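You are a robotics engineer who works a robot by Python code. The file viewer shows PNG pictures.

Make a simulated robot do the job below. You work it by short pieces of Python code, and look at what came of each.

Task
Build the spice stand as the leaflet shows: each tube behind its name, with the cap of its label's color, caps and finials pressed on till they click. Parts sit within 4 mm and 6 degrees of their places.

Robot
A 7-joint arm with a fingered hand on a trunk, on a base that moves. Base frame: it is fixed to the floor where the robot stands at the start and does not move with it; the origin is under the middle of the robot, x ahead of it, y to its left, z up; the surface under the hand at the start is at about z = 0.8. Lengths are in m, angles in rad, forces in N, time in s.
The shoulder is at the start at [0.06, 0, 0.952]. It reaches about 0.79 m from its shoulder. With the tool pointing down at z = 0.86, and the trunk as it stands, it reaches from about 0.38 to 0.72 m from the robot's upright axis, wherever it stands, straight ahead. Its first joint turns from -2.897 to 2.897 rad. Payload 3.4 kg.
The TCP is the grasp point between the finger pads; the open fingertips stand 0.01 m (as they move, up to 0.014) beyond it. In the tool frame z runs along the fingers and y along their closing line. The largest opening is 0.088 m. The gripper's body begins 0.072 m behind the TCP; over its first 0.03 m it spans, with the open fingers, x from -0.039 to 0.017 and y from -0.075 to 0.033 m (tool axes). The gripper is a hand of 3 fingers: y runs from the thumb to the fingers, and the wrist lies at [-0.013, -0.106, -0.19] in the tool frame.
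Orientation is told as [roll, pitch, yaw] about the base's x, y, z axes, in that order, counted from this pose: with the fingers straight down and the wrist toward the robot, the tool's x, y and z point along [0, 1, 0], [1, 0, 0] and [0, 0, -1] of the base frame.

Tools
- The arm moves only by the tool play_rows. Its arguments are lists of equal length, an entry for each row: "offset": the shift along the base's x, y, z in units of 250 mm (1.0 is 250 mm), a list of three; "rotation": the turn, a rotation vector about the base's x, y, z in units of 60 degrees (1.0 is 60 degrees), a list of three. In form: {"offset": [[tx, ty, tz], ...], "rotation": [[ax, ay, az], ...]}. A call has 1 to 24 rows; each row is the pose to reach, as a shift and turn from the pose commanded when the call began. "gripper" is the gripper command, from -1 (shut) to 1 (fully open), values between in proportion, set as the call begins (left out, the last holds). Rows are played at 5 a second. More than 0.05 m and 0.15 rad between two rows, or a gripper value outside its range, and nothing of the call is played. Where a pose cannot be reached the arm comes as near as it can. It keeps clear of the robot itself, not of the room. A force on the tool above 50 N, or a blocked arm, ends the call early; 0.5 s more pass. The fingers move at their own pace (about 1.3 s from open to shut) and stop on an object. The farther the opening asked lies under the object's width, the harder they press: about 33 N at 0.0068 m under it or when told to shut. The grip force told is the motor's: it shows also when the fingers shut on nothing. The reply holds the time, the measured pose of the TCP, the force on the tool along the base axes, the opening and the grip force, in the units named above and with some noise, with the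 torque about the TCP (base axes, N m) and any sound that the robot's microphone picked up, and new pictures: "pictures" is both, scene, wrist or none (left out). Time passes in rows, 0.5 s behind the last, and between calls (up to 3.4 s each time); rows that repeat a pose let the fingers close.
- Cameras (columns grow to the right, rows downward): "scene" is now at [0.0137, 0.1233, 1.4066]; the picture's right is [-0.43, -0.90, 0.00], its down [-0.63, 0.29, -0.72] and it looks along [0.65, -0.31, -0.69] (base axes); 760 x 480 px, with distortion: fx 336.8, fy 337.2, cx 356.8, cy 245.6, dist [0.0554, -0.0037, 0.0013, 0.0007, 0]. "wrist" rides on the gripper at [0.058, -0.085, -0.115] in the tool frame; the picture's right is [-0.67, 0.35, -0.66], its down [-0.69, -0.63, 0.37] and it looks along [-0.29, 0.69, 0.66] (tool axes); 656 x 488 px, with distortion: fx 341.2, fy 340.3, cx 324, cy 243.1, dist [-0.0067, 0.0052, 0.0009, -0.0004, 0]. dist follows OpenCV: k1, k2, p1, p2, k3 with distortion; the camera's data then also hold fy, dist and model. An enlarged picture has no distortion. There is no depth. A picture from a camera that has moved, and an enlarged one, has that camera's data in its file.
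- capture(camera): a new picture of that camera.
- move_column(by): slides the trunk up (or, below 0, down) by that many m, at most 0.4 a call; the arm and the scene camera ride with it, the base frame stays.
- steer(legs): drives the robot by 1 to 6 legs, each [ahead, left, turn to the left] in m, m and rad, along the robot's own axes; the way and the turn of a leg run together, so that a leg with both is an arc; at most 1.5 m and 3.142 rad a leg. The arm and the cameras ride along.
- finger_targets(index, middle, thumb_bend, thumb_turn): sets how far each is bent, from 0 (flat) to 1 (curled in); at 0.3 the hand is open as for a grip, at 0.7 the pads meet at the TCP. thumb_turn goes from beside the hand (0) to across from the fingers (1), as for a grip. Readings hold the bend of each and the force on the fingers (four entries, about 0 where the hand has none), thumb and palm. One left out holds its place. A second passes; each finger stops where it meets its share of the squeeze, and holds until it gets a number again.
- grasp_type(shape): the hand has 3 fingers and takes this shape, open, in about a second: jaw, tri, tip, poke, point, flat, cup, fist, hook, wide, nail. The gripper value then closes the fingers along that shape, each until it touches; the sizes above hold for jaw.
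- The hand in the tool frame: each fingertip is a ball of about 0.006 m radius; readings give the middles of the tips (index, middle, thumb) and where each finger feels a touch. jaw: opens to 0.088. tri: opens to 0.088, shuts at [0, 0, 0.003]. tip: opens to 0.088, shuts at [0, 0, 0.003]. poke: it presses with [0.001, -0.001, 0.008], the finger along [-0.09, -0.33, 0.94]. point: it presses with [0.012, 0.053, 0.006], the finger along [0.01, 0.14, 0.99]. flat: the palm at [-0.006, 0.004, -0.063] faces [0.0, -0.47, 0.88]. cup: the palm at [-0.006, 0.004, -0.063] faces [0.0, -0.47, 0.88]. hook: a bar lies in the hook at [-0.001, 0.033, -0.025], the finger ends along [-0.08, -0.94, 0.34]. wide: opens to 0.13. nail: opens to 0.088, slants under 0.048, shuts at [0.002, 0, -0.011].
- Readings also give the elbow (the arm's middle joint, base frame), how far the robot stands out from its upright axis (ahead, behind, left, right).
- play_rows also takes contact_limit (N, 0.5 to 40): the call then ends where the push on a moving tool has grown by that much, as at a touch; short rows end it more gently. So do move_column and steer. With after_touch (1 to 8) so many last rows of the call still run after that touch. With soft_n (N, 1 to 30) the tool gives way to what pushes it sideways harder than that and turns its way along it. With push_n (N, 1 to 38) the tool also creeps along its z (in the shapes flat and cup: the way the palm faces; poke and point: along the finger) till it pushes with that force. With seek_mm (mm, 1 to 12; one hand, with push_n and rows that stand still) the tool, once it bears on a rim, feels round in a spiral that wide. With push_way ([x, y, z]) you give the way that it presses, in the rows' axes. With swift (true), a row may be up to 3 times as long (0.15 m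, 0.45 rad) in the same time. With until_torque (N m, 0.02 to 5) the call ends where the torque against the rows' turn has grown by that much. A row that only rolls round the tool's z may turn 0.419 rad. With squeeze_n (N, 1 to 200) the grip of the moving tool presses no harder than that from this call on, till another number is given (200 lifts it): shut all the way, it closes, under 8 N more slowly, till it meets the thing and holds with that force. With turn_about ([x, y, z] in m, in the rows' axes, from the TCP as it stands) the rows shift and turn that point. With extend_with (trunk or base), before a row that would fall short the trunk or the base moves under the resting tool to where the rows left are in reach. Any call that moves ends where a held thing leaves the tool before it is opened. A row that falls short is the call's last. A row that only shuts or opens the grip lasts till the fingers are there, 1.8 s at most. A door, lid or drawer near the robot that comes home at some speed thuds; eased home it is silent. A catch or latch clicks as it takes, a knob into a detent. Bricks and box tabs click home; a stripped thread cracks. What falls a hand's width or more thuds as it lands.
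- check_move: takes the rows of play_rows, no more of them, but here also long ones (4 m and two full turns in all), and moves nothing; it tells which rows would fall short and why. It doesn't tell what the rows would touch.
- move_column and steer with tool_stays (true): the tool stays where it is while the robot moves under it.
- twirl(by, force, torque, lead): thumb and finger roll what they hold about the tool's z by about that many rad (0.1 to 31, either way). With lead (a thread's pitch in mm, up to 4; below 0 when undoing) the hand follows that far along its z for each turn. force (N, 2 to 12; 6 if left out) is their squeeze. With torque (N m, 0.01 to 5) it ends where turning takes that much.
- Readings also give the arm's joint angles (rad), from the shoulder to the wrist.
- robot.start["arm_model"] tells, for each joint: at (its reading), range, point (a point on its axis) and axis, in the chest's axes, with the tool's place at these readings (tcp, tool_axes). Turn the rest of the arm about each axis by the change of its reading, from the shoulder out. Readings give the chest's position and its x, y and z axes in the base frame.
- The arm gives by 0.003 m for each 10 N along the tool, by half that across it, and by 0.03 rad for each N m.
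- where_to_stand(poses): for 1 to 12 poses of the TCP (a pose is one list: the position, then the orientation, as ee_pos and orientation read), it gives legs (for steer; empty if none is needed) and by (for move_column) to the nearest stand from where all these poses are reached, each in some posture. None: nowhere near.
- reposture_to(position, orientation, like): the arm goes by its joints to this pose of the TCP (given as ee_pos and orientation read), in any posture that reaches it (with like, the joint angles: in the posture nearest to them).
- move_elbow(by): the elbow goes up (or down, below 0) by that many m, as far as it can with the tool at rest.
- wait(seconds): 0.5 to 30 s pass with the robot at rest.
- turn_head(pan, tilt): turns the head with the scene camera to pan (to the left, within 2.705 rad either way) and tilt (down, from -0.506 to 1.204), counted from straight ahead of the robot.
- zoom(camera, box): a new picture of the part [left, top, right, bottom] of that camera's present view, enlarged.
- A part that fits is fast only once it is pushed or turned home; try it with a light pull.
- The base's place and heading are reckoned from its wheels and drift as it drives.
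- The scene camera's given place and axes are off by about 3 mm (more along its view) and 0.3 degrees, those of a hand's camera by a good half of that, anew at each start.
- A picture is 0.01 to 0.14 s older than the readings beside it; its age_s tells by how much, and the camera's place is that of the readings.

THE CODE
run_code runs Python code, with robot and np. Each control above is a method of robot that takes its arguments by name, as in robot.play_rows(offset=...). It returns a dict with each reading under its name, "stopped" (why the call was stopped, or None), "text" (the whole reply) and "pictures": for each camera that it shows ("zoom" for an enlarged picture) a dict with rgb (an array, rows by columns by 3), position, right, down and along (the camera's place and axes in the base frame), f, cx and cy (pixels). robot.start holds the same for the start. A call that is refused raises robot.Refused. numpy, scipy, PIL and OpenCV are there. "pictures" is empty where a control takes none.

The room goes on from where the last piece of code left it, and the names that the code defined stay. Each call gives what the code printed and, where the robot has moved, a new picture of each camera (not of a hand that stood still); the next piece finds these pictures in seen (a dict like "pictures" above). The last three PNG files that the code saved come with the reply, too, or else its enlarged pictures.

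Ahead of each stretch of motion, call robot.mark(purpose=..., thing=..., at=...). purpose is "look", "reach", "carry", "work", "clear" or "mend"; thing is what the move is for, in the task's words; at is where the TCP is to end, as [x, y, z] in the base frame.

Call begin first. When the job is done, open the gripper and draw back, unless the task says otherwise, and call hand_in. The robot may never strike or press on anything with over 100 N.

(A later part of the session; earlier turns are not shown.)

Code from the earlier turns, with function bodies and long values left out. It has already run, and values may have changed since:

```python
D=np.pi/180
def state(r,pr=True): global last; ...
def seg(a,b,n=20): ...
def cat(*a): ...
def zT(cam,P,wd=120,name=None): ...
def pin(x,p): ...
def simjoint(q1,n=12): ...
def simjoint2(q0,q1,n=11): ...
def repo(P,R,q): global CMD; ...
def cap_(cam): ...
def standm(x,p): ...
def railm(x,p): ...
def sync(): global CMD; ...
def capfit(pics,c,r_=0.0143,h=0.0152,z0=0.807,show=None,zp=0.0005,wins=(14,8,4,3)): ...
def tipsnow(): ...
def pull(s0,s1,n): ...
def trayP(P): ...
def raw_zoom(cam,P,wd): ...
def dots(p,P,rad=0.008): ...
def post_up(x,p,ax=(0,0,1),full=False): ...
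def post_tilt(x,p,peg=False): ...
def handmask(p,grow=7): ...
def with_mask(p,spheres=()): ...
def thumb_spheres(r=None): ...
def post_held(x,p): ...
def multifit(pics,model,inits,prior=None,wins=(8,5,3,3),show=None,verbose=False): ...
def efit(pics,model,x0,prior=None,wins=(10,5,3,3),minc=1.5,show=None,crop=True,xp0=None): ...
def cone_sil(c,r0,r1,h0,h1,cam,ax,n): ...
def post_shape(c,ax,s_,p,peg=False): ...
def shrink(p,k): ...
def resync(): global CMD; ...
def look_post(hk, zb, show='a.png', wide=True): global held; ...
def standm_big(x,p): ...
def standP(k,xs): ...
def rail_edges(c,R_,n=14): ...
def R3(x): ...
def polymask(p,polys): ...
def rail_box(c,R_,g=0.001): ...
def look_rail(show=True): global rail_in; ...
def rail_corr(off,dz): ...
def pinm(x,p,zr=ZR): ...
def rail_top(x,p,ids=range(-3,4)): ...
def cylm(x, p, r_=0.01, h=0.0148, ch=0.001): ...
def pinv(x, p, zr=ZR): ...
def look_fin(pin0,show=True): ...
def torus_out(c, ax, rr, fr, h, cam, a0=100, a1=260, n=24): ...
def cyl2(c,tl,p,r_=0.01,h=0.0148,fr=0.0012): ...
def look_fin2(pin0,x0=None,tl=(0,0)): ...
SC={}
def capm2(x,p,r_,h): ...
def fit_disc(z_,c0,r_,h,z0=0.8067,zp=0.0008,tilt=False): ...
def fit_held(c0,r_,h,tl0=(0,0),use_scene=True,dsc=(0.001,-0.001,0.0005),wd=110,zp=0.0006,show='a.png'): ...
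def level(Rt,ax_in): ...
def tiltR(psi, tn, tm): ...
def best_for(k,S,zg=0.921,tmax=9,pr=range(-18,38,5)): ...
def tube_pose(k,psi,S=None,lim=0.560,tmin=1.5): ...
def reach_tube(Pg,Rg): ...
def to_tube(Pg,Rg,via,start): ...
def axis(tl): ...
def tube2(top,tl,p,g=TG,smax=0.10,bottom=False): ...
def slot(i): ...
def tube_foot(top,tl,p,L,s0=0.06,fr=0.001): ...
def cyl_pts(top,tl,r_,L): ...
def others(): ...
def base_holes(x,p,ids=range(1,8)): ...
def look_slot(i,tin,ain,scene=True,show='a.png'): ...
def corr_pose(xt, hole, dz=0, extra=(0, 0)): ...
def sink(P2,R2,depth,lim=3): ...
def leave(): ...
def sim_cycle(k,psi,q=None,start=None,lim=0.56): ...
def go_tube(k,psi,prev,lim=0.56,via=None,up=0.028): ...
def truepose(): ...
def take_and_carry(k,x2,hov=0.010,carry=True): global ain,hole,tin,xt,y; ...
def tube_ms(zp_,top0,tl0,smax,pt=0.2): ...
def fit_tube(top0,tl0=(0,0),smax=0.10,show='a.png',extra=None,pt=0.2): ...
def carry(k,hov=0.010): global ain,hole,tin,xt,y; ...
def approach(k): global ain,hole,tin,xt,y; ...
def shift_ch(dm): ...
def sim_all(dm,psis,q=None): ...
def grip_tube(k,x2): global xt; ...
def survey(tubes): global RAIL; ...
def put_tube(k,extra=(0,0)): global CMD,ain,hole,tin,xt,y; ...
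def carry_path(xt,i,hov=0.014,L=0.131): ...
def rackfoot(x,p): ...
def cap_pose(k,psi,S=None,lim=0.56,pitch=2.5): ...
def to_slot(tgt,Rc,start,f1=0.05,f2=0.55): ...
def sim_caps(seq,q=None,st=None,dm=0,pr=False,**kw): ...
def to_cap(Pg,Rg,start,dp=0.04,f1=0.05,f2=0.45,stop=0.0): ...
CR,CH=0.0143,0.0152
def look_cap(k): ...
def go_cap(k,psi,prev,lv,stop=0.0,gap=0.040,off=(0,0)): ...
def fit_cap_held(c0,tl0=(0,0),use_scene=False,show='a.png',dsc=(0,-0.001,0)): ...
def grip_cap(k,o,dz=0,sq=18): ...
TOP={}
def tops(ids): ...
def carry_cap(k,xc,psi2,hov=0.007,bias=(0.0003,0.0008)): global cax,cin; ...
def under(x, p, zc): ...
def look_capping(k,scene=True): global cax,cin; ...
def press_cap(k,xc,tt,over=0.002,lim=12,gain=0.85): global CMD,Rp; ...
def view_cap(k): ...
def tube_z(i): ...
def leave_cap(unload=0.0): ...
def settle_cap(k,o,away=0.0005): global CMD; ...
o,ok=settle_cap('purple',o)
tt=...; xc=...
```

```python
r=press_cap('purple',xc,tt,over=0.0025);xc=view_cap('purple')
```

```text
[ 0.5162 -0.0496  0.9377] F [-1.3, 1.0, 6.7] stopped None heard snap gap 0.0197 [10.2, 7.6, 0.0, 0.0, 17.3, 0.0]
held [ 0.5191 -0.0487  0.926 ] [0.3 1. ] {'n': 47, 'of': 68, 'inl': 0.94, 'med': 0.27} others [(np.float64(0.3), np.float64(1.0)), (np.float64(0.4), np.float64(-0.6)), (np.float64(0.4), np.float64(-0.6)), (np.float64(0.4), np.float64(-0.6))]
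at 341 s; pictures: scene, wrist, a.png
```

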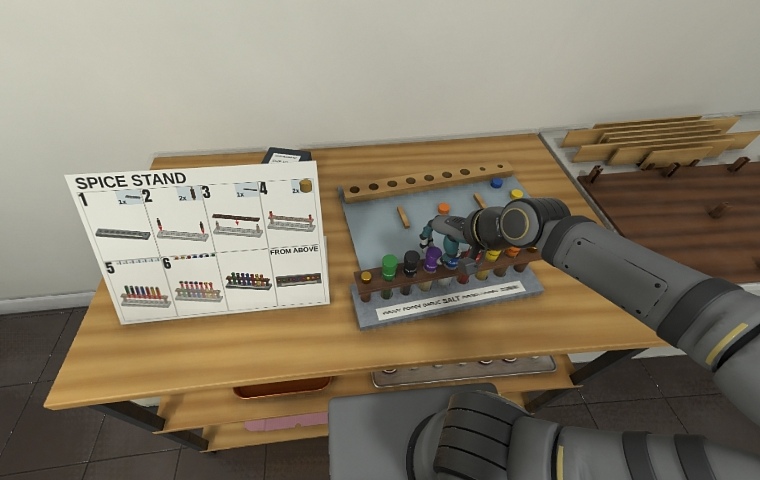

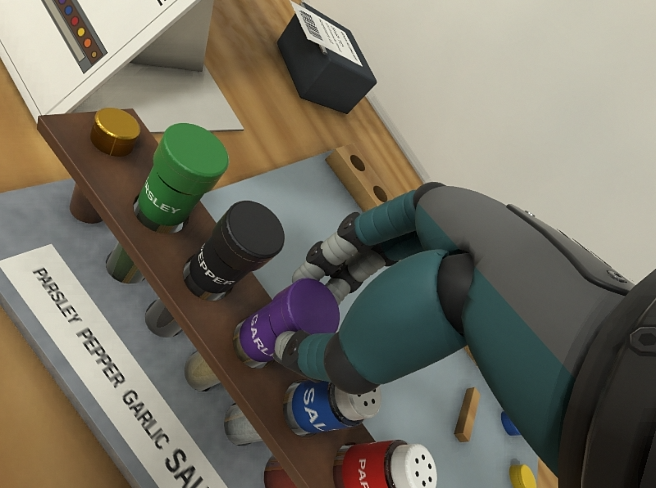

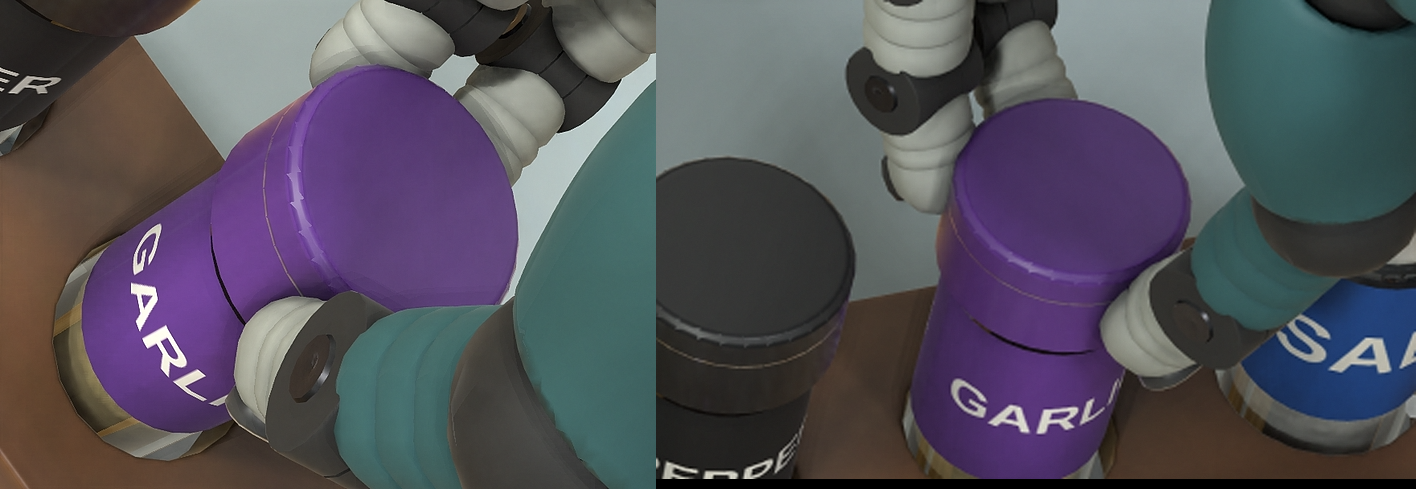

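```python
for seq in ([('orange',20,12),('red',10,12),('yellow',-25,7)],[('orange',35,20),('red',20,15),('yellow',-20,10)]):
    q_,st_=sim_caps(seq,st=leave_cap(0.002)[-1],f1=0.05,f2=0.45)
for dm in (-0.14,-0.2):
    st2=(st_[0]+[0,dm,0],st_[1]);sim_caps([('blue',-80,30)],q=q_,st=st2,dm=dm,f1=0.05,f2=0.45)
```

```text
orange tilt 0.0 rows 12 12 near 0.355 min|q6| 0.56 min|q2| 0.76 dq 0.19 
   pick [ 1.04  1.16  1.09  1.37 -0.79  0.56 -0.38] seat [ 2.09  0.87  1.67  2.06 -0.61  0.69 -0.45] elbow m max -0.19
red tilt 0.0 rows 11 13 near 0.296 min|q6| 0.58 min|q2| 0.75 dq 0.22 
   pick [ 1.37  1.34  1.23  1.12 -0.76  0.8  -0.73] seat [ 2.21  0.79  1.9   2.31 -0.67  0.58 -0.17] elbow m max -0.18
yellow tilt 0.5 rows 14 14 near 0.315 min|q6| 0.62 min|q2| 0.77 dq 0.24 
   pick [ 0.86  1.32  0.89  0.72 -1.    0.66  0.19] seat [ 2.17  0.86  1.82  2.24 -0.8   0.62 -0.11] elbow m max -0.18
orange tilt 0.0 rows 12 12 near 0.369 min|q6| 0.66 min|q2| 0.77 dq 0.19 
   pick [ 1.03  1.32  1.23  1.19 -0.73  0.8  -0.77] seat [ 2.04  0.96  1.66  2.   -0.6   0.79 -0.6 ] elbow m max -0.19
red tilt 0.0 rows 11 13 near 0.301 min|q6| 0.6 min|q2| 0.79 dq 0.21 
   pick [ 1.31  1.41  1.29  0.95 -0.72  0.98 -0.96] seat [ 2.18  0.82  1.88  2.29 -0.66  0.6  -0.25] elbow m max -0.19
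yellow tilt 1.5 rows 14 14 near 0.316 min|q6| 0.62 min|q2| 0.8 dq 0.22 
   pick [ 0.9   1.33  0.94  0.73 -0.96  0.65  0.05] seat [ 2.17  0.9   1.81  2.23 -0.77  0.62 -0.19] elbow m max -0.19
blue tilt 14.5 rows 18 20 near 0.272 min|q6| 0.4 min|q2| 0.58 dq 0.29 
   pick [ 0.27  1.25  0.5   0.72 -1.34  1.09  1.9 ] seat [ 1.73  1.09  1.91  2.41 -0.93  0.64  0.24] elbow m max -0.21
blue tilt 13.5 rows 18 20 near 0.273 min|q6| 0.42 min|q2| 0.52 dq 0.31 
   pick [ 0.18  1.25  0.53  0.71 -1.34  1.18  1.95] seat [ 1.56  0.91  1.93  2.41 -0.99  0.54  0.5 ] elbow m max -0.25
at 341 s; pictures: none, as the robot has not moved
```

```python
TOP[7]=slot(7)+[0,0.0003,0.046]
o=go_cap('orange',22,'purple cap',leave_cap(0.002))
```

```text
tilt 0.0 min q2 0.76 min q6 0.59 max dq 0.18 end [ 1.04  1.18  1.11  1.35 -0.78  0.59 -0.44]
check: every row is in reach
left [0.0, -0.1, 0.4] None None 0.0397
t 345.1 TCP [ 0.7465 -0.1557  0.8198] rpy [-0.1 -2.6 21.8] F [-0.4, -0.4, -0.5] M [0.02, -0.02, 0.02] gap 0.0399 grip 0.0 stopped None
  q [1.031, 1.161, 1.077, 1.353, -0.723, 0.576, -0.468] elbow [ 0.345 -0.217  1.092] chest [ 0.1349 -0.0182  1.0047] hd -0.12
   {"joints allow a turn about the tool's z of": [2.269, -0.698]}
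  off cmd mm [ 0.6 -1.3 -0.7] deg [-0.08 -0.12 -0.16]
cap [ 0.7469 -0.1527  0.8067] {'n': 68, 'of': 68, 'inl': 0.68, 'med': 0.74} grip point off mm, world [-0.6  1.8 -1.5] tool [1.9 0.1 1.5]
at 345 s; pictures: scene, wrist, b.png, a.png
```

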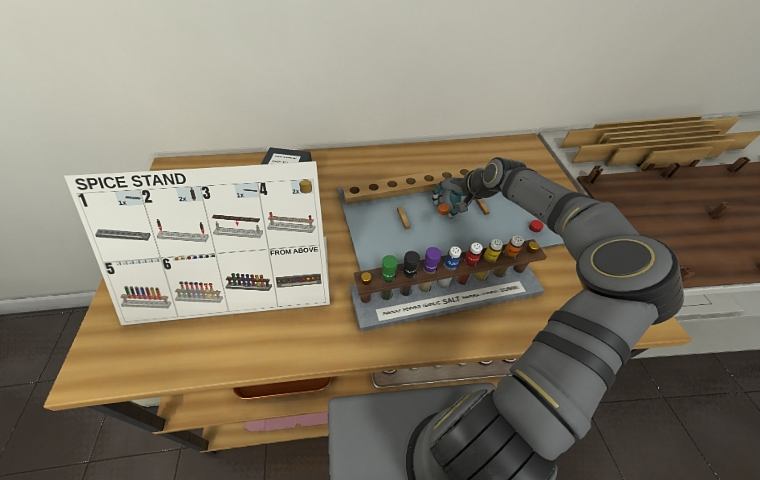

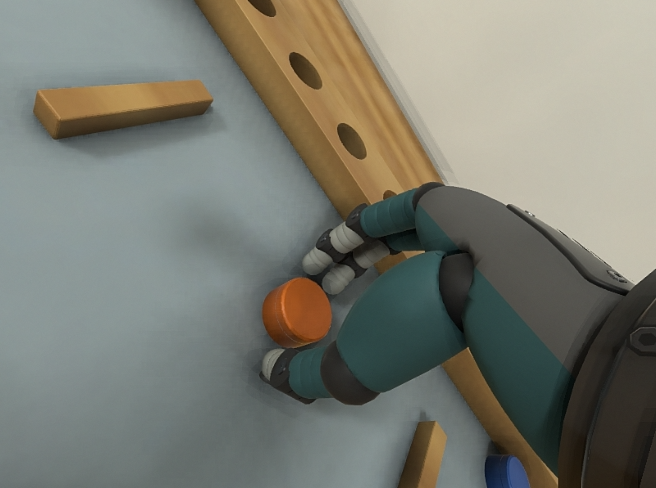

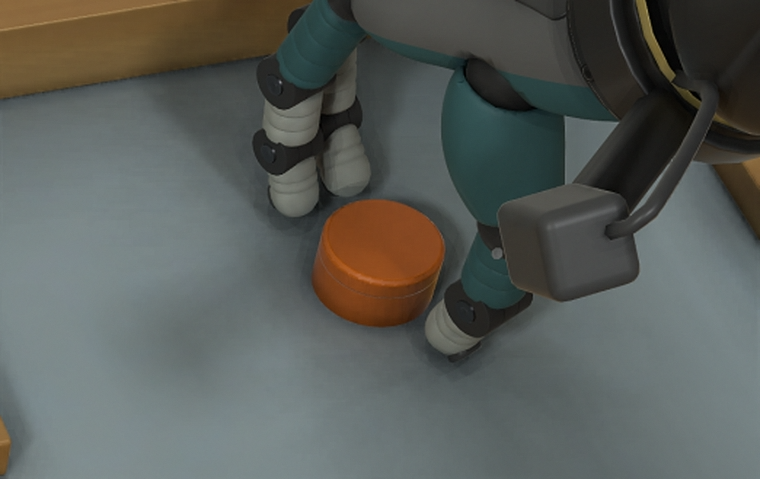

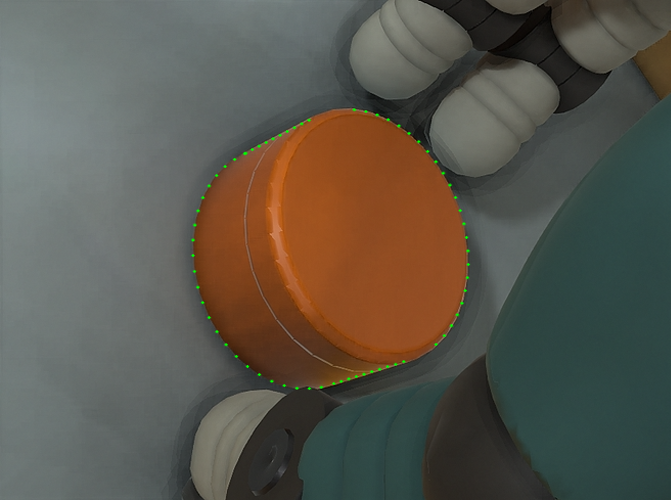

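```python
tops([4,5,6,7])
xc=grip_cap('orange',o)
if 0.017<last['finger_gap']<0.025 and last['finger_force']>8 and np.abs(xc[6:8]).max()<4*D:
    if carry_cap('orange',xc,15,bias=(0.0008,0.0012)): xc,tt=look_capping('orange')
```

```text
4 [ 0.523  -0.0935  0.9361] off slot mm [ 0.2 -0.5] {'n': 122, 'of': 122, 'inl': 0.68, 'med': 0.84}
5 [ 0.5281 -0.1362  0.9361] off slot mm [ 0.1 -0.3] {'n': 122, 'of': 122, 'inl': 0.61, 'med': 0.8}
6 [ 0.5332 -0.178   0.936 ] off slot mm [-0.1  0.7] {'n': 122, 'of': 122, 'inl': 0.74, 'med': 0.71}
7 [ 0.5385 -0.2209  0.936 ] off slot mm [-0.   0.6] {'n': 122, 'of': 122, 'inl': 0.62, 'med': 0.8}
grip 0.0226 14.6 [7.0, 5.2, 0.0, 0.0, 12.0, 0.0] [-0.3, 0.3, 0.5] 346.9 [[0.0067, 0.016, 0.0035], [-0.0082, 0.0158, 0.0031], [-0.0001, -0.0178, 0.0015]] [[0.0065, 0.0135, 0.0035], [-0.0058, 0.0135, 0.0029], [0.0, -0.0137, 0.0019]]
held [ 0.7474 -0.1529  0.8066] [-1.5 -0.2] {'n': 46, 'of': 68, 'inl': 0.83, 'med': 0.5} others [(np.float64(-1.5), np.float64(-0.2)), (np.float64(-1.5), np.float64(-0.2)), (np.float64(-1.5), np.float64(-0.2)), (np.float64(-1.5), np.float64(-0.2))]
min q2 0.81 min q6 0.59 max dq 0.19 end [ 2.1   0.87  1.7   2.   -0.51  0.77 -0.56] near 0.3613997663275773
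check: every row is in reach
t 349.8 TCP [ 0.5372 -0.2215  0.9593] rpy [ 0.9 -3.1 14.7] F [-0.3, -0.1, -0.7] M [0.04, -0.05, -0.01] gap 0.0205 grip 18.2 stopped None
  q [2.1, 0.857, 1.703, 2.007, -0.504, 0.756, -0.55] elbow [ 0.124 -0.207  1.18 ] chest [ 0.1342 -0.0203  1.0038] hd -0.12
   {'touch': [[0.0059, 0.0125, 0.0031], [-0.0075, 0.0128, 0.0028], [-0.0012, -0.0141, 0.0018]], "joints allow a turn about the tool's z of": [3.316, -2.443]}
  off cmd mm [ 0.1 -0.5  1.7] deg [-0.43 -0.26 -0.27]
held [ 0.5397 -0.2205  0.9436] [-0.2  0.2] {'n': 45, 'of': 68, 'inl': 0.87, 'med': 0.52} others [(np.float64(-0.2), np.float64(0.2)), (np.float64(-0.2), np.float64(0.2)), (np.float64(-1.0), np.float64(-3.5)), (np.float64(-1.0), np.float64(-3.5))]
tube [ 0.5397 -0.2202  0.9356] {'n': 81, 'of': 90, 'inl': 0.99, 'med': 0.14} tube-cap mm [-0.1  0.3 -8. ]
 scene tube-cap mm [-0.2  0.8] {'n': 59, 'of': 68, 'inl': 0.8, 'med': 0.31} {'n': 78, 'of': 90, 'inl': 0.97, 'med': 0.3}
at 350 s; pictures: scene, wrist, a.png
```

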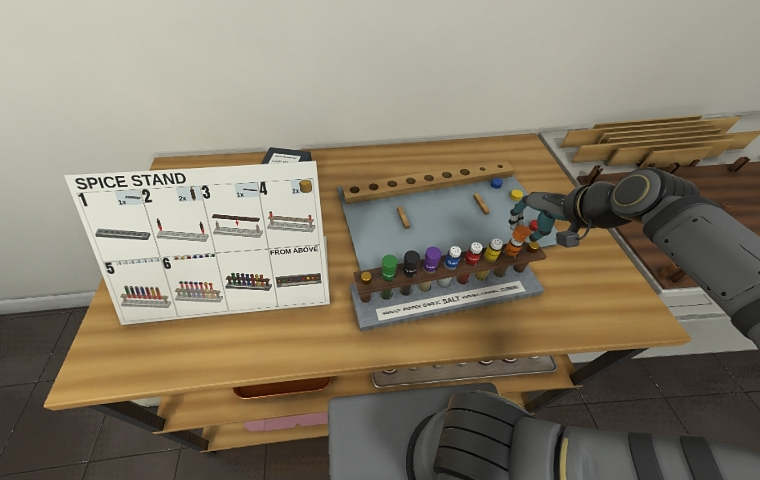

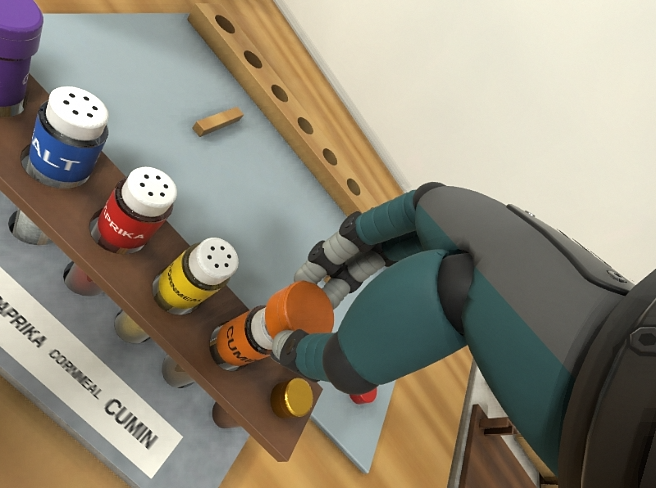

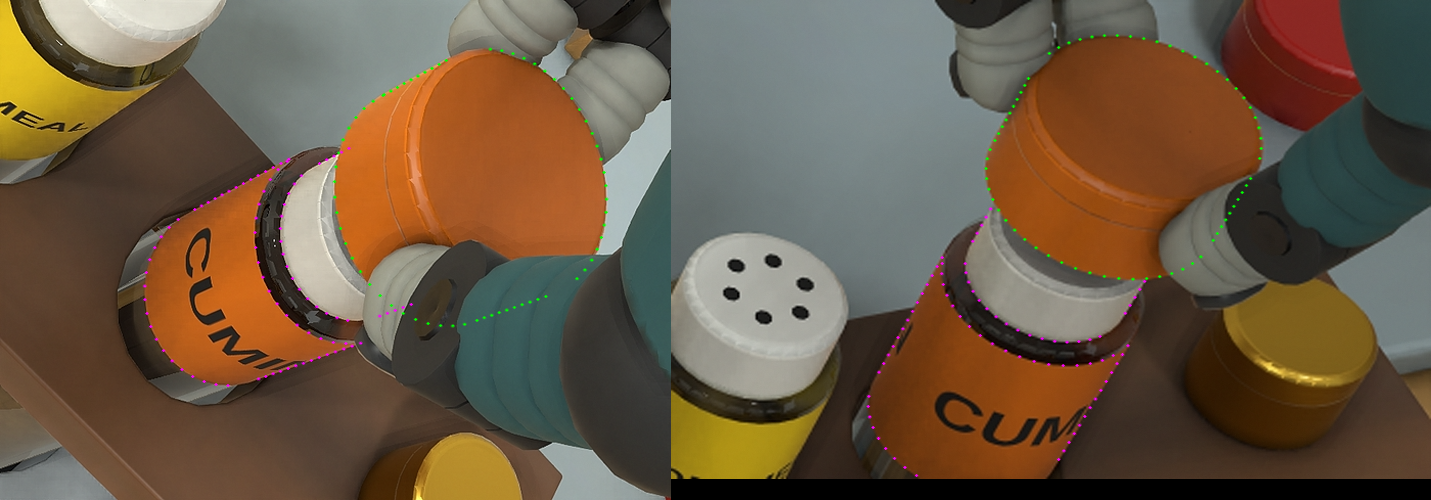

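```python
r=press_cap('orange',xc,tt,over=0.0025);xc=view_cap('orange')
```

```text
[ 0.5367 -0.2215  0.9396] F [1.1, -0.3, 3.7] stopped None heard snap gap 0.0205 [9.5, 9.6, 0.1, 0.0, 16.9, 0.0]
held [ 0.5381 -0.2196  0.9268] [-0.2  0. ] {'n': 48, 'of': 68, 'inl': 0.92, 'med': 0.4} others [(np.float64(-0.1), np.float64(-0.2)), (np.float64(-0.4), np.float64(-1.3)), (np.float64(-0.4), np.float64(-1.3)), (np.float64(-0.4), np.float64(-1.3))]
at 352 s; pictures: scene, wrist, a.png
```

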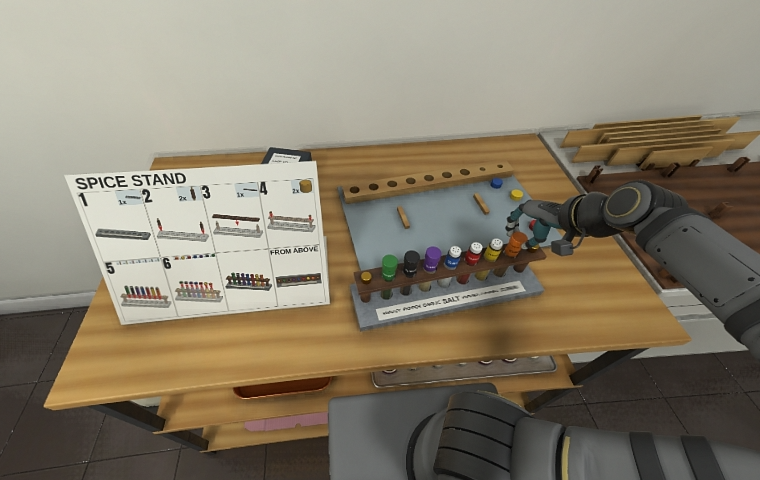

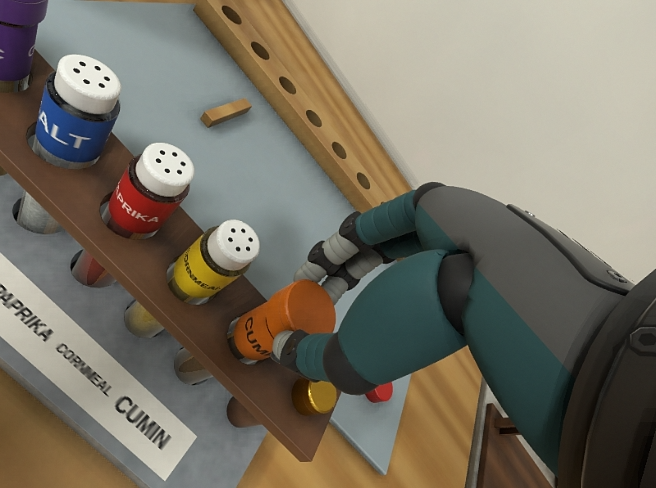

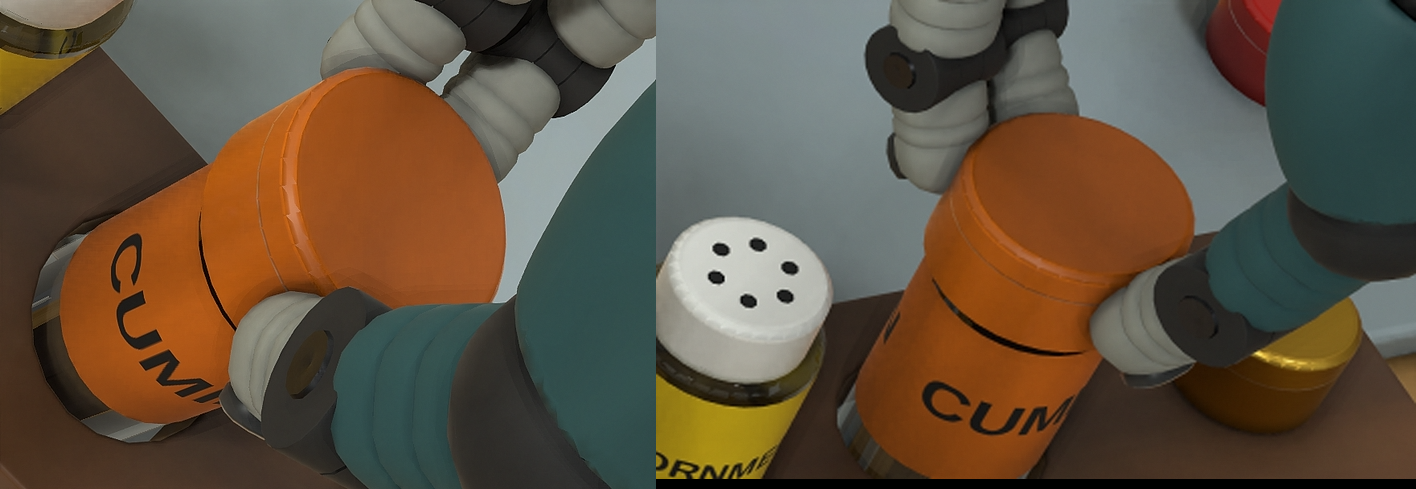

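```python
o=go_cap('red',14,'orange cap',leave_cap(0.0015),off=(0,0.001))
```

```text
tilt 0.0 min q2 0.86 min q6 0.71 max dq 0.18 end [ 1.35  1.34  1.22  1.07 -0.69  0.85 -0.84]
check: every row is in reach
left [0.3, -0.2, -0.4] None None 0.0394
t 356.7 TCP [ 0.6649 -0.3638  0.8207] rpy [-0.2 -2.4 13.7] F [0.4, -0.3, 0.1] M [0.01, -0.02, 0.0] gap 0.0394 grip 0.0 stopped None
  q [1.347, 1.328, 1.194, 1.072, -0.667, 0.84, -0.845] elbow [ 0.284 -0.262  1.059] chest [ 0.1345 -0.0206  1.0039] hd -0.12
   {"joints allow a turn about the tool's z of": [2.443, -0.349]}
  off cmd mm [ 0.1 -1.3  0.2] deg [-0.24  0.04 -0.36]
cap [ 0.6675 -0.3605  0.8061] {'n': 68, 'of': 68, 'inl': 0.78, 'med': 0.58} grip point off mm, world [ 1.   1.2 -1.4] tool [1.  1.2 1.4]
at 357 s; pictures: scene, wrist, b.png, a.png
```

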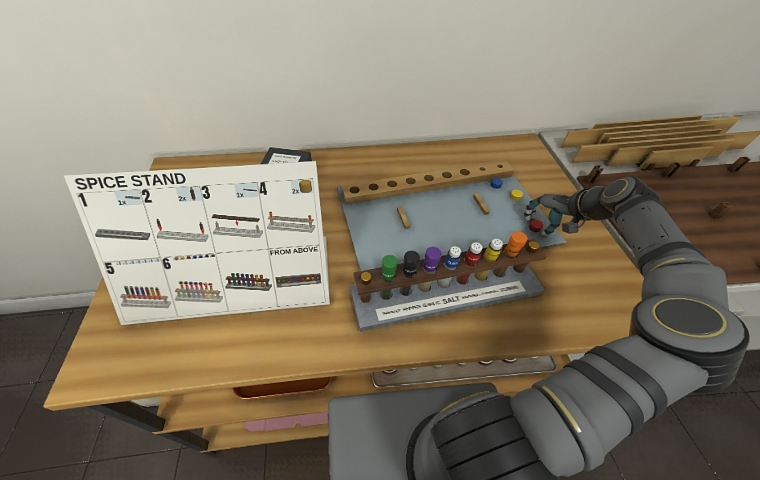

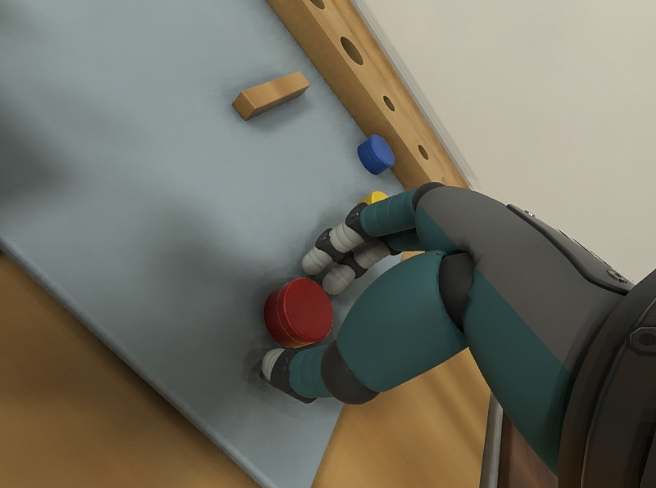

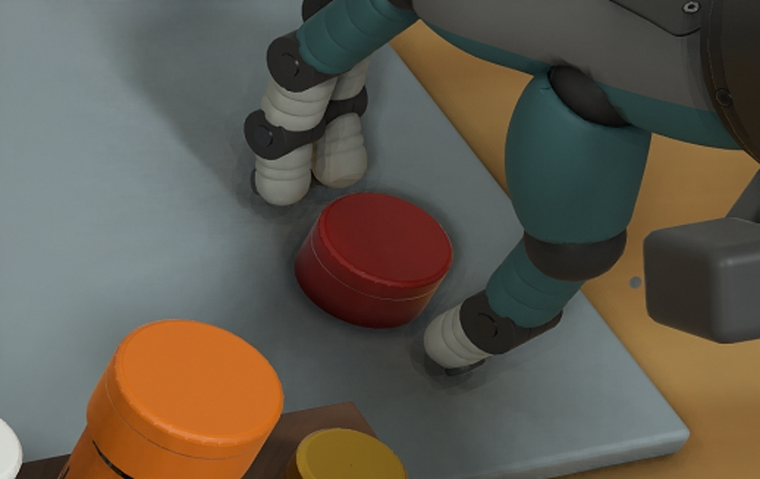

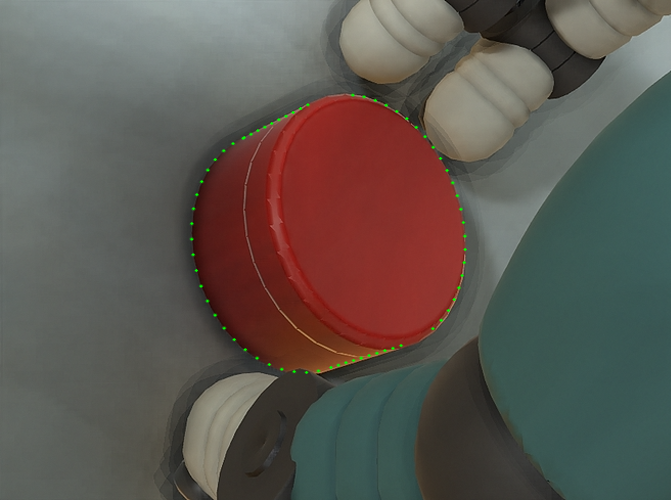

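```python
xc=grip_cap('red',o)
if 0.017<last['finger_gap']<0.025 and last['finger_force']>8 and np.abs(xc[6:8]).max()<4*D:
    if carry_cap('red',xc,14,bias=(0.0008,0.0014)): xc,tt=look_capping('red')
```

```text
grip 0.0224 13.4 [6.8, 5.5, 0.0, 0.0, 11.4, 0.1] [0.7, 0.3, 0.6] 358.3 [[0.0072, 0.0166, 0.0033], [-0.0089, 0.0158, 0.0031], [-0.0005, -0.017, 0.0015]] [[0.0065, 0.014, 0.0026], [-0.0057, 0.0127, 0.0036], [0.0006, -0.0141, 0.0021]]
held [ 0.6676 -0.3606  0.8067] [-2.1  2.5] {'n': 50, 'of': 68, 'inl': 0.84, 'med': 0.49} others [(np.float64(-2.1), np.float64(2.5)), (np.float64(-2.1), np.float64(2.5)), (np.float64(-1.3), np.float64(1.9)), (np.float64(-3.2), np.float64(-5.8))]
min q2 0.75 min q6 0.59 max dq 0.22 end [ 2.27  0.81  1.94  2.3  -0.53  0.59 -0.32] near 0.2913314476501853
check: every row is in reach
t 361.3 TCP [ 0.5249 -0.1367  0.9562] rpy [ 1.  -5.3 13.5] F [-0.6, 0.1, 0.3] M [-0.02, -0.01, 0.03] gap 0.0212 grip 17.8 stopped None
  q [2.288, 0.771, 1.946, 2.299, -0.471, 0.569, -0.367] elbow [ 0.106 -0.168  1.203] chest [ 0.1341 -0.0202  1.004 ] hd -0.12
   {'touch': [[0.0072, 0.0141, 0.0022], [-0.0055, 0.0135, 0.0015], [0.0012, -0.0137, 0.0015]], "joints allow a turn about the tool's z of": [0.698, -3.142]}
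  off cmd mm [-1.3  0.2  0.2] deg [-0.39  0.05 -0.4 ]
held [ 0.5288 -0.1332  0.9443] [-0.8 -3.5] {'n': 49, 'of': 68, 'inl': 0.92, 'med': 0.42} others [(np.float64(-0.8), np.float64(-3.5)), (np.float64(-0.8), np.float64(-3.7)), (np.float64(-1.6), np.float64(-8.5)), (np.float64(-1.7), np.float64(-8.5))]
tube [ 0.5293 -0.1341  0.9363] {'n': 78, 'of': 90, 'inl': 0.99, 'med': 0.15} tube-cap mm [ 0.5 -0.9 -8. ]
 scene tube-cap mm [ 0.5 -0.4] {'n': 60, 'of': 68, 'inl': 0.78, 'med': 0.48} {'n': 73, 'of': 90, 'inl': 0.82, 'med': 0.42}
at 361 s; pictures: scene, wrist, a.png
```

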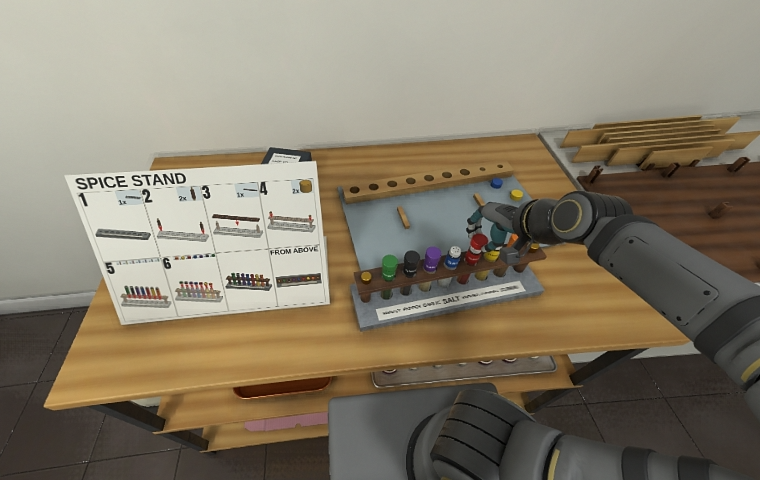

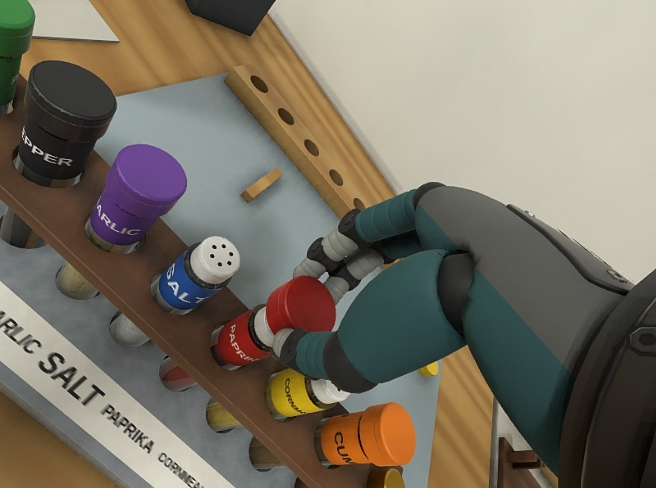

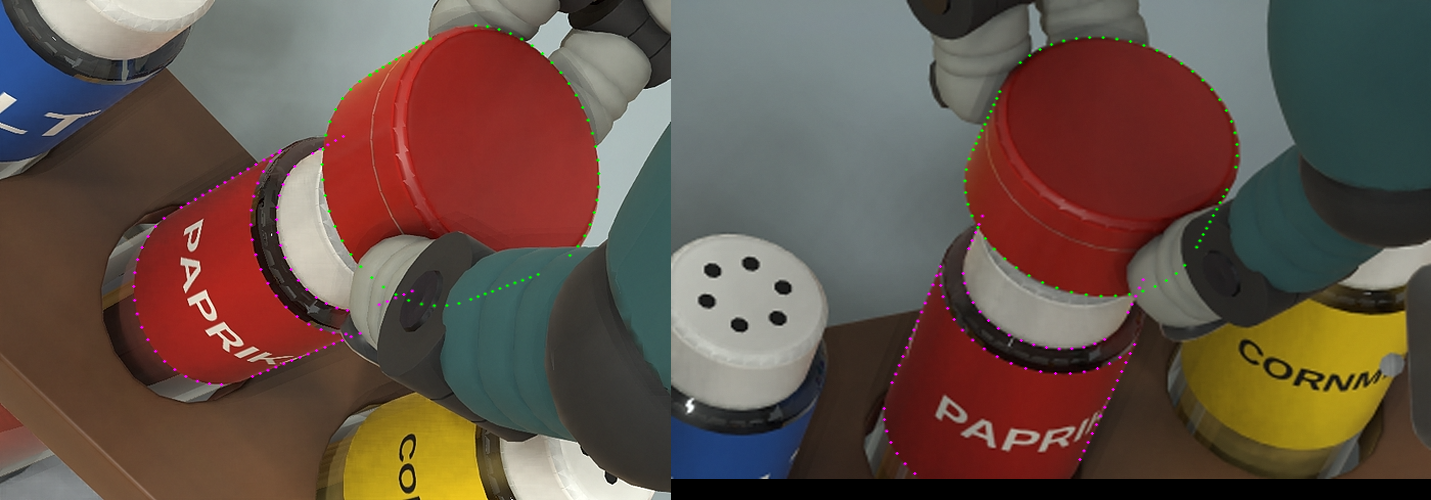

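```python
r=press_cap('red',xc,tt,over=0.0025);xc=view_cap('red')
```

```text
[ 0.5282 -0.1381  0.9368] F [-0.9, -0.3, 5.2] stopped None heard snap gap 0.0212 [9.1, 8.1, 0.1, 0.0, 16.7, 0.1]
held [ 0.5293 -0.1369  0.9258] [0.3 1.1] {'n': 48, 'of': 68, 'inl': 0.9, 'med': 0.34} others [(np.float64(0.3), np.float64(1.1)), (np.float64(-0.2), np.float64(-1.6)), (np.float64(-0.2), np.float64(-1.6)), (np.float64(-0.2), np.float64(-1.6))]
at 363 s; pictures: scene, wrist, a.png
```

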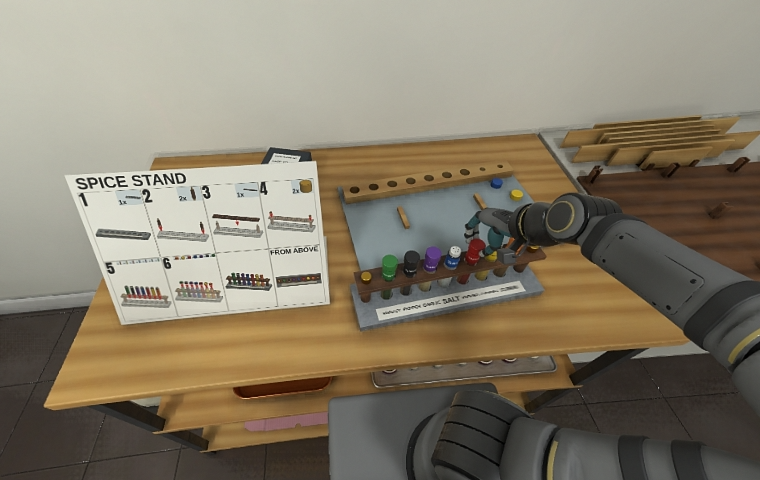

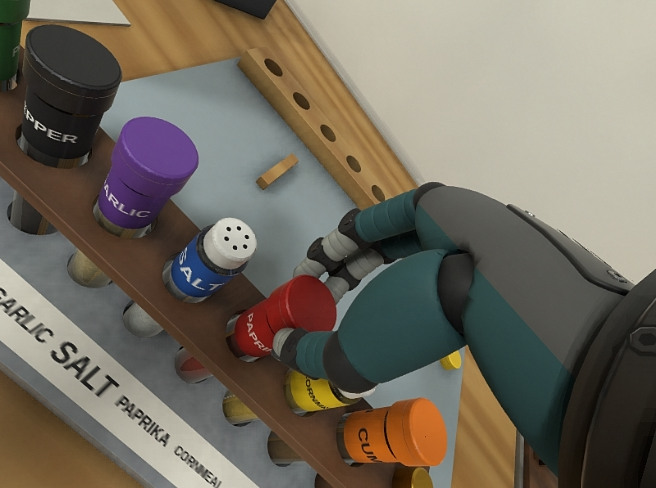

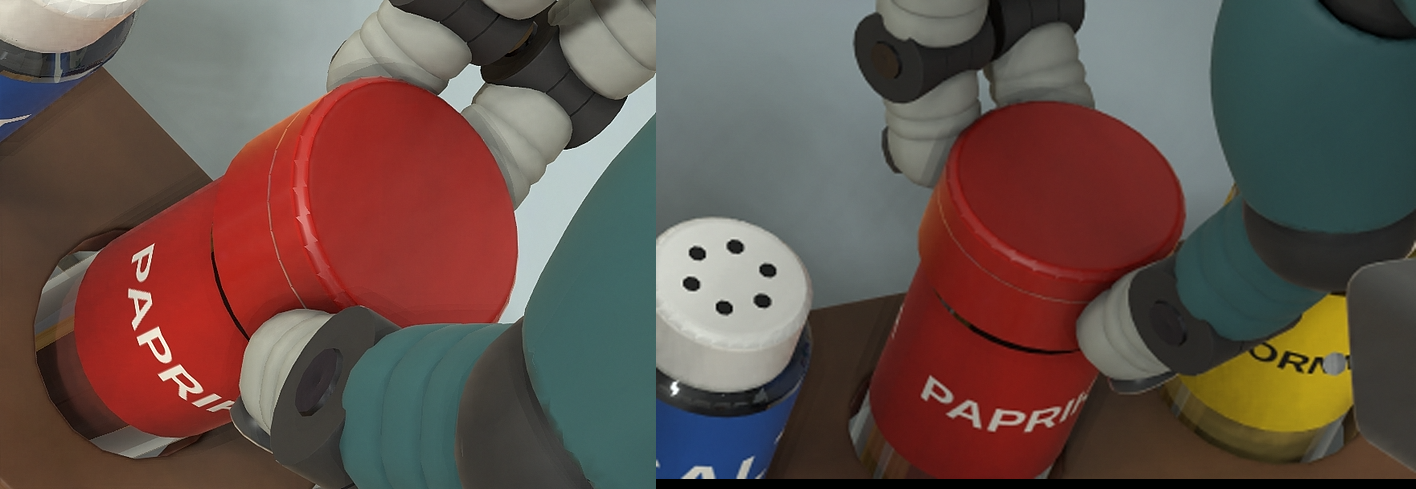

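```python
o=go_cap('yellow',-24,'red cap',leave_cap(0.002),off=(0.0005,0.001))
```

```text
tilt 0.0 min q2 0.72 min q6 0.57 max dq 0.23 end [ 0.83  1.29  0.78  0.71 -0.85  0.65  0.12]
check: every row is in reach
left [-0.4, 0.8, -0.3] None None 0.0394
t 368.6 TCP [ 0.7763 -0.3569  0.8207] rpy [ -0.2  -2.6 -24. ] F [0.2, -1.2, -0.3] M [-0.02, 0.01, 0.0] gap 0.0397 grip 0.1 stopped None
  q [0.806, 1.265, 0.691, 0.71, -0.744, 0.628, 0.091] elbow [ 0.386 -0.191  1.058] chest [ 0.1354 -0.0206  1.0045] hd -0.12
   {"joints allow a turn about the tool's z of": [0.698, -0.349]}
  off cmd mm [ 0.6 -0.8  0.2] deg [-0.26 -0.03 -0.  ]
cap [ 0.7772 -0.3563  0.8064] {'n': 64, 'of': 68, 'inl': 0.7, 'med': 0.5} grip point off mm, world [ 0.2 -1.2 -1.2] tool [-1.   0.6  1.3]
at 369 s; pictures: scene, wrist, b.png, a.png
```

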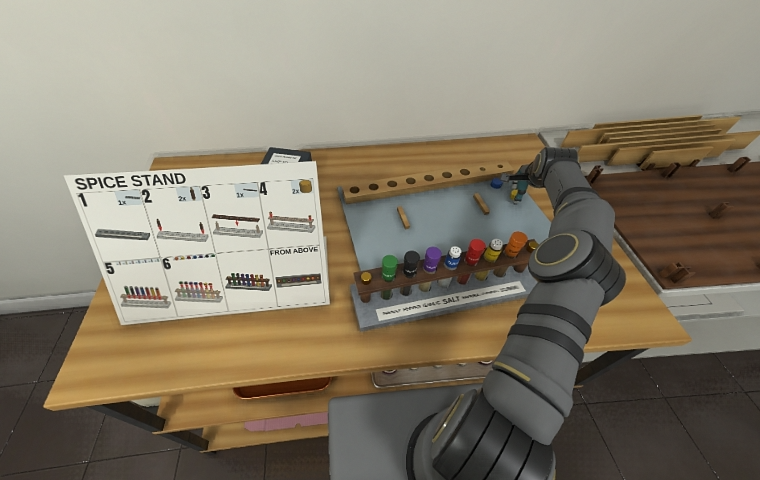

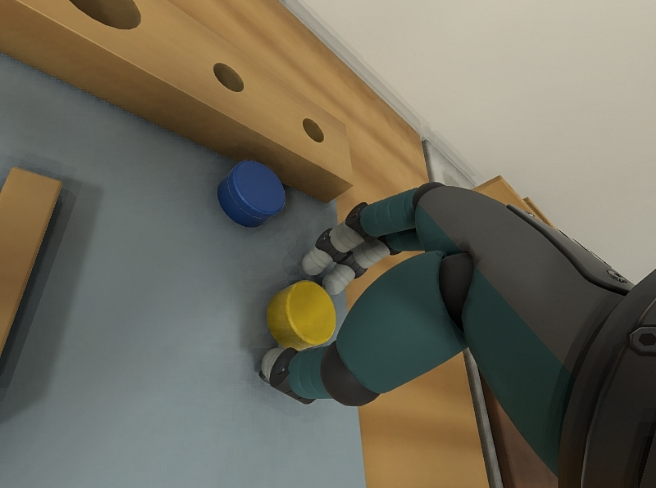

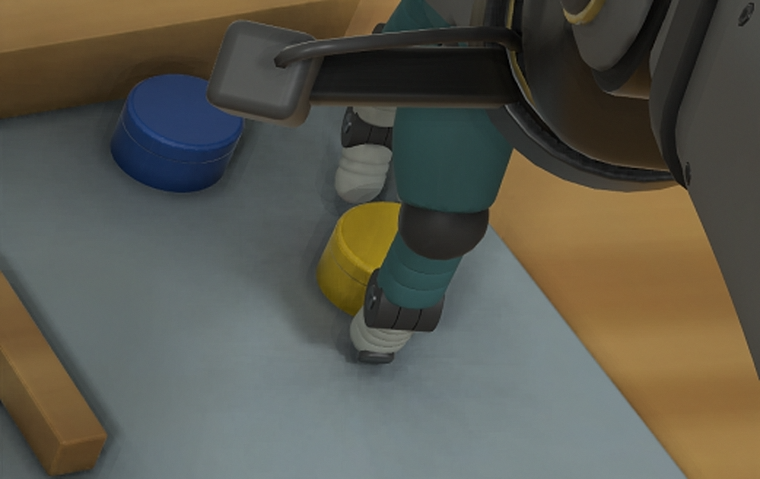

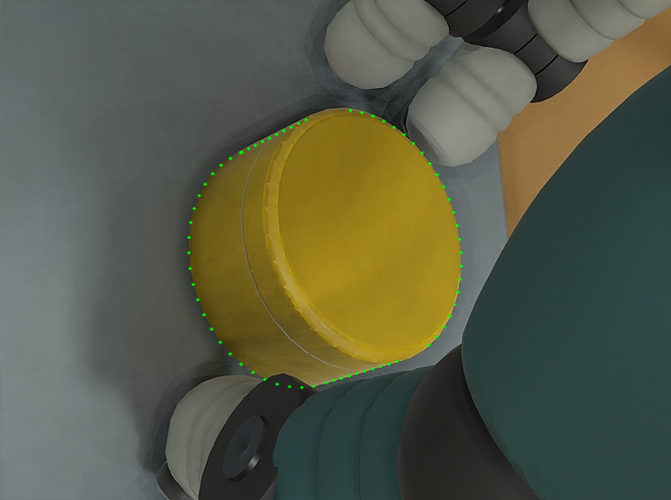

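```python
zb_=with_mask(zT('wrist',np.r_[SC['blue'],0.814],220));xb_,inf=fit_disc(zb_,SC['blue'],CR,CH,zp=0.001);print('blue',xb_,inf)
cpb=cyl_pts(xb_+[0,0,CH],(0,0),CR+0.001,CH)
xr2,inf=efit([polymask(zb_,[cpb])],lambda x,p:cat(seg([x[0]+0.1263*-0.06,-0.2623,xb_[2]],[x[0]+0.1263*0.045,-0.3673,xb_[2]],60),seg([x[0]+0.1263*-0.06,-0.2623,x[1]],[x[0]+0.1263*0.045,-0.3673,x[1]],60)),[0.851,0.830],wins=(14,8,4,3),show='c.png',crop=False);print('rack',xr2,inf,'gap',xr2[0]-xb_[0])
xc=grip_cap('yellow',o)
if 0.017<last['finger_gap']<0.025 and last['finger_force']>8 and np.abs(xc[6:8]).max()<4*D:
    xc[6:8]*=0.4
    if carry_cap('yellow',xc,10,bias=(0.0008,0.0012)): xc,tt=look_capping('yellow')
```

```text
blue [ 0.8286 -0.3213  0.8066] {'n': 68, 'of': 68, 'inl': 0.85, 'med': 0.47}
rack [0.8513 0.8299] {'n': 81, 'of': 120, 'inl': 0.99, 'med': 0.24} gap 0.022735613972190594
grip 0.0238 17.9 [7.8, 7.9, 0.0, 0.1, 14.7, 0.0] [-0.3, 0.1, 0.3] 370.0 [[0.0077, 0.0167, 0.0029], [-0.0078, 0.017, 0.0029], [0.0005, -0.0173, 0.0023]] [[0.0048, 0.0129, 0.0029], [-0.0069, 0.0143, 0.0034], [-0.0001, -0.0136, 0.0018]]
held [ 0.7765 -0.3585  0.8065] [2.2 3. ] {'n': 45, 'of': 68, 'inl': 0.87, 'med': 0.39} others [(np.float64(-2.6), np.float64(-1.6)), (np.float64(-2.6), np.float64(-1.7)), (np.float64(-20.0), np.float64(-16.5)), (np.float64(2.8), np.float64(2.0))]
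min q2 0.68 min q6 0.59 max dq 0.24 end [ 2.27  0.75  1.88  2.22 -0.51  0.59 -0.36] near 0.3097122098393885
check: every row is in reach
t 373.9 TCP [ 0.5308 -0.1766  0.9568] rpy [-0.9 -4.1  9.6] F [-0.6, 1.0, -0.2] M [0.01, 0.02, 0.01] gap 0.0198 grip 17.9 stopped None
  q [2.276, 0.721, 1.874, 2.22, -0.471, 0.578, -0.389] elbow [ 0.113 -0.165  1.205] chest [ 0.1337 -0.0201  1.0043] hd -0.12
   {'touch': [[0.0063, 0.0117, 0.0029], [-0.0063, 0.0135, 0.0026], [0.0, -0.0137, 0.0014]], "joints allow a turn about the tool's z of": [3.84, -2.967]}
  off cmd mm [-0.4 -1.   0. ] deg [-0.3  -0.02 -0.41]
held [ 0.5317 -0.1767  0.9428] [2.1 3.9] {'n': 44, 'of': 68, 'inl': 0.91, 'med': 0.28} others [(np.float64(2.1), np.float64(3.9)), (np.float64(2.1), np.float64(3.9)), (np.float64(0.8), np.float64(0.1)), (np.float64(0.8), np.float64(0.1))]
tube [ 0.5331 -0.177   0.936 ] {'n': 76, 'of': 90, 'inl': 1.0, 'med': 0.2} tube-cap mm [ 1.4 -0.3 -6.7]
 scene tube-cap mm [1.4 0.2] {'n': 56, 'of': 68, 'inl': 0.82, 'med': 0.33} {'n': 76, 'of': 90, 'inl': 0.84, 'med': 0.32}
at 374 s; pictures: scene, wrist, c.png, a.png
```

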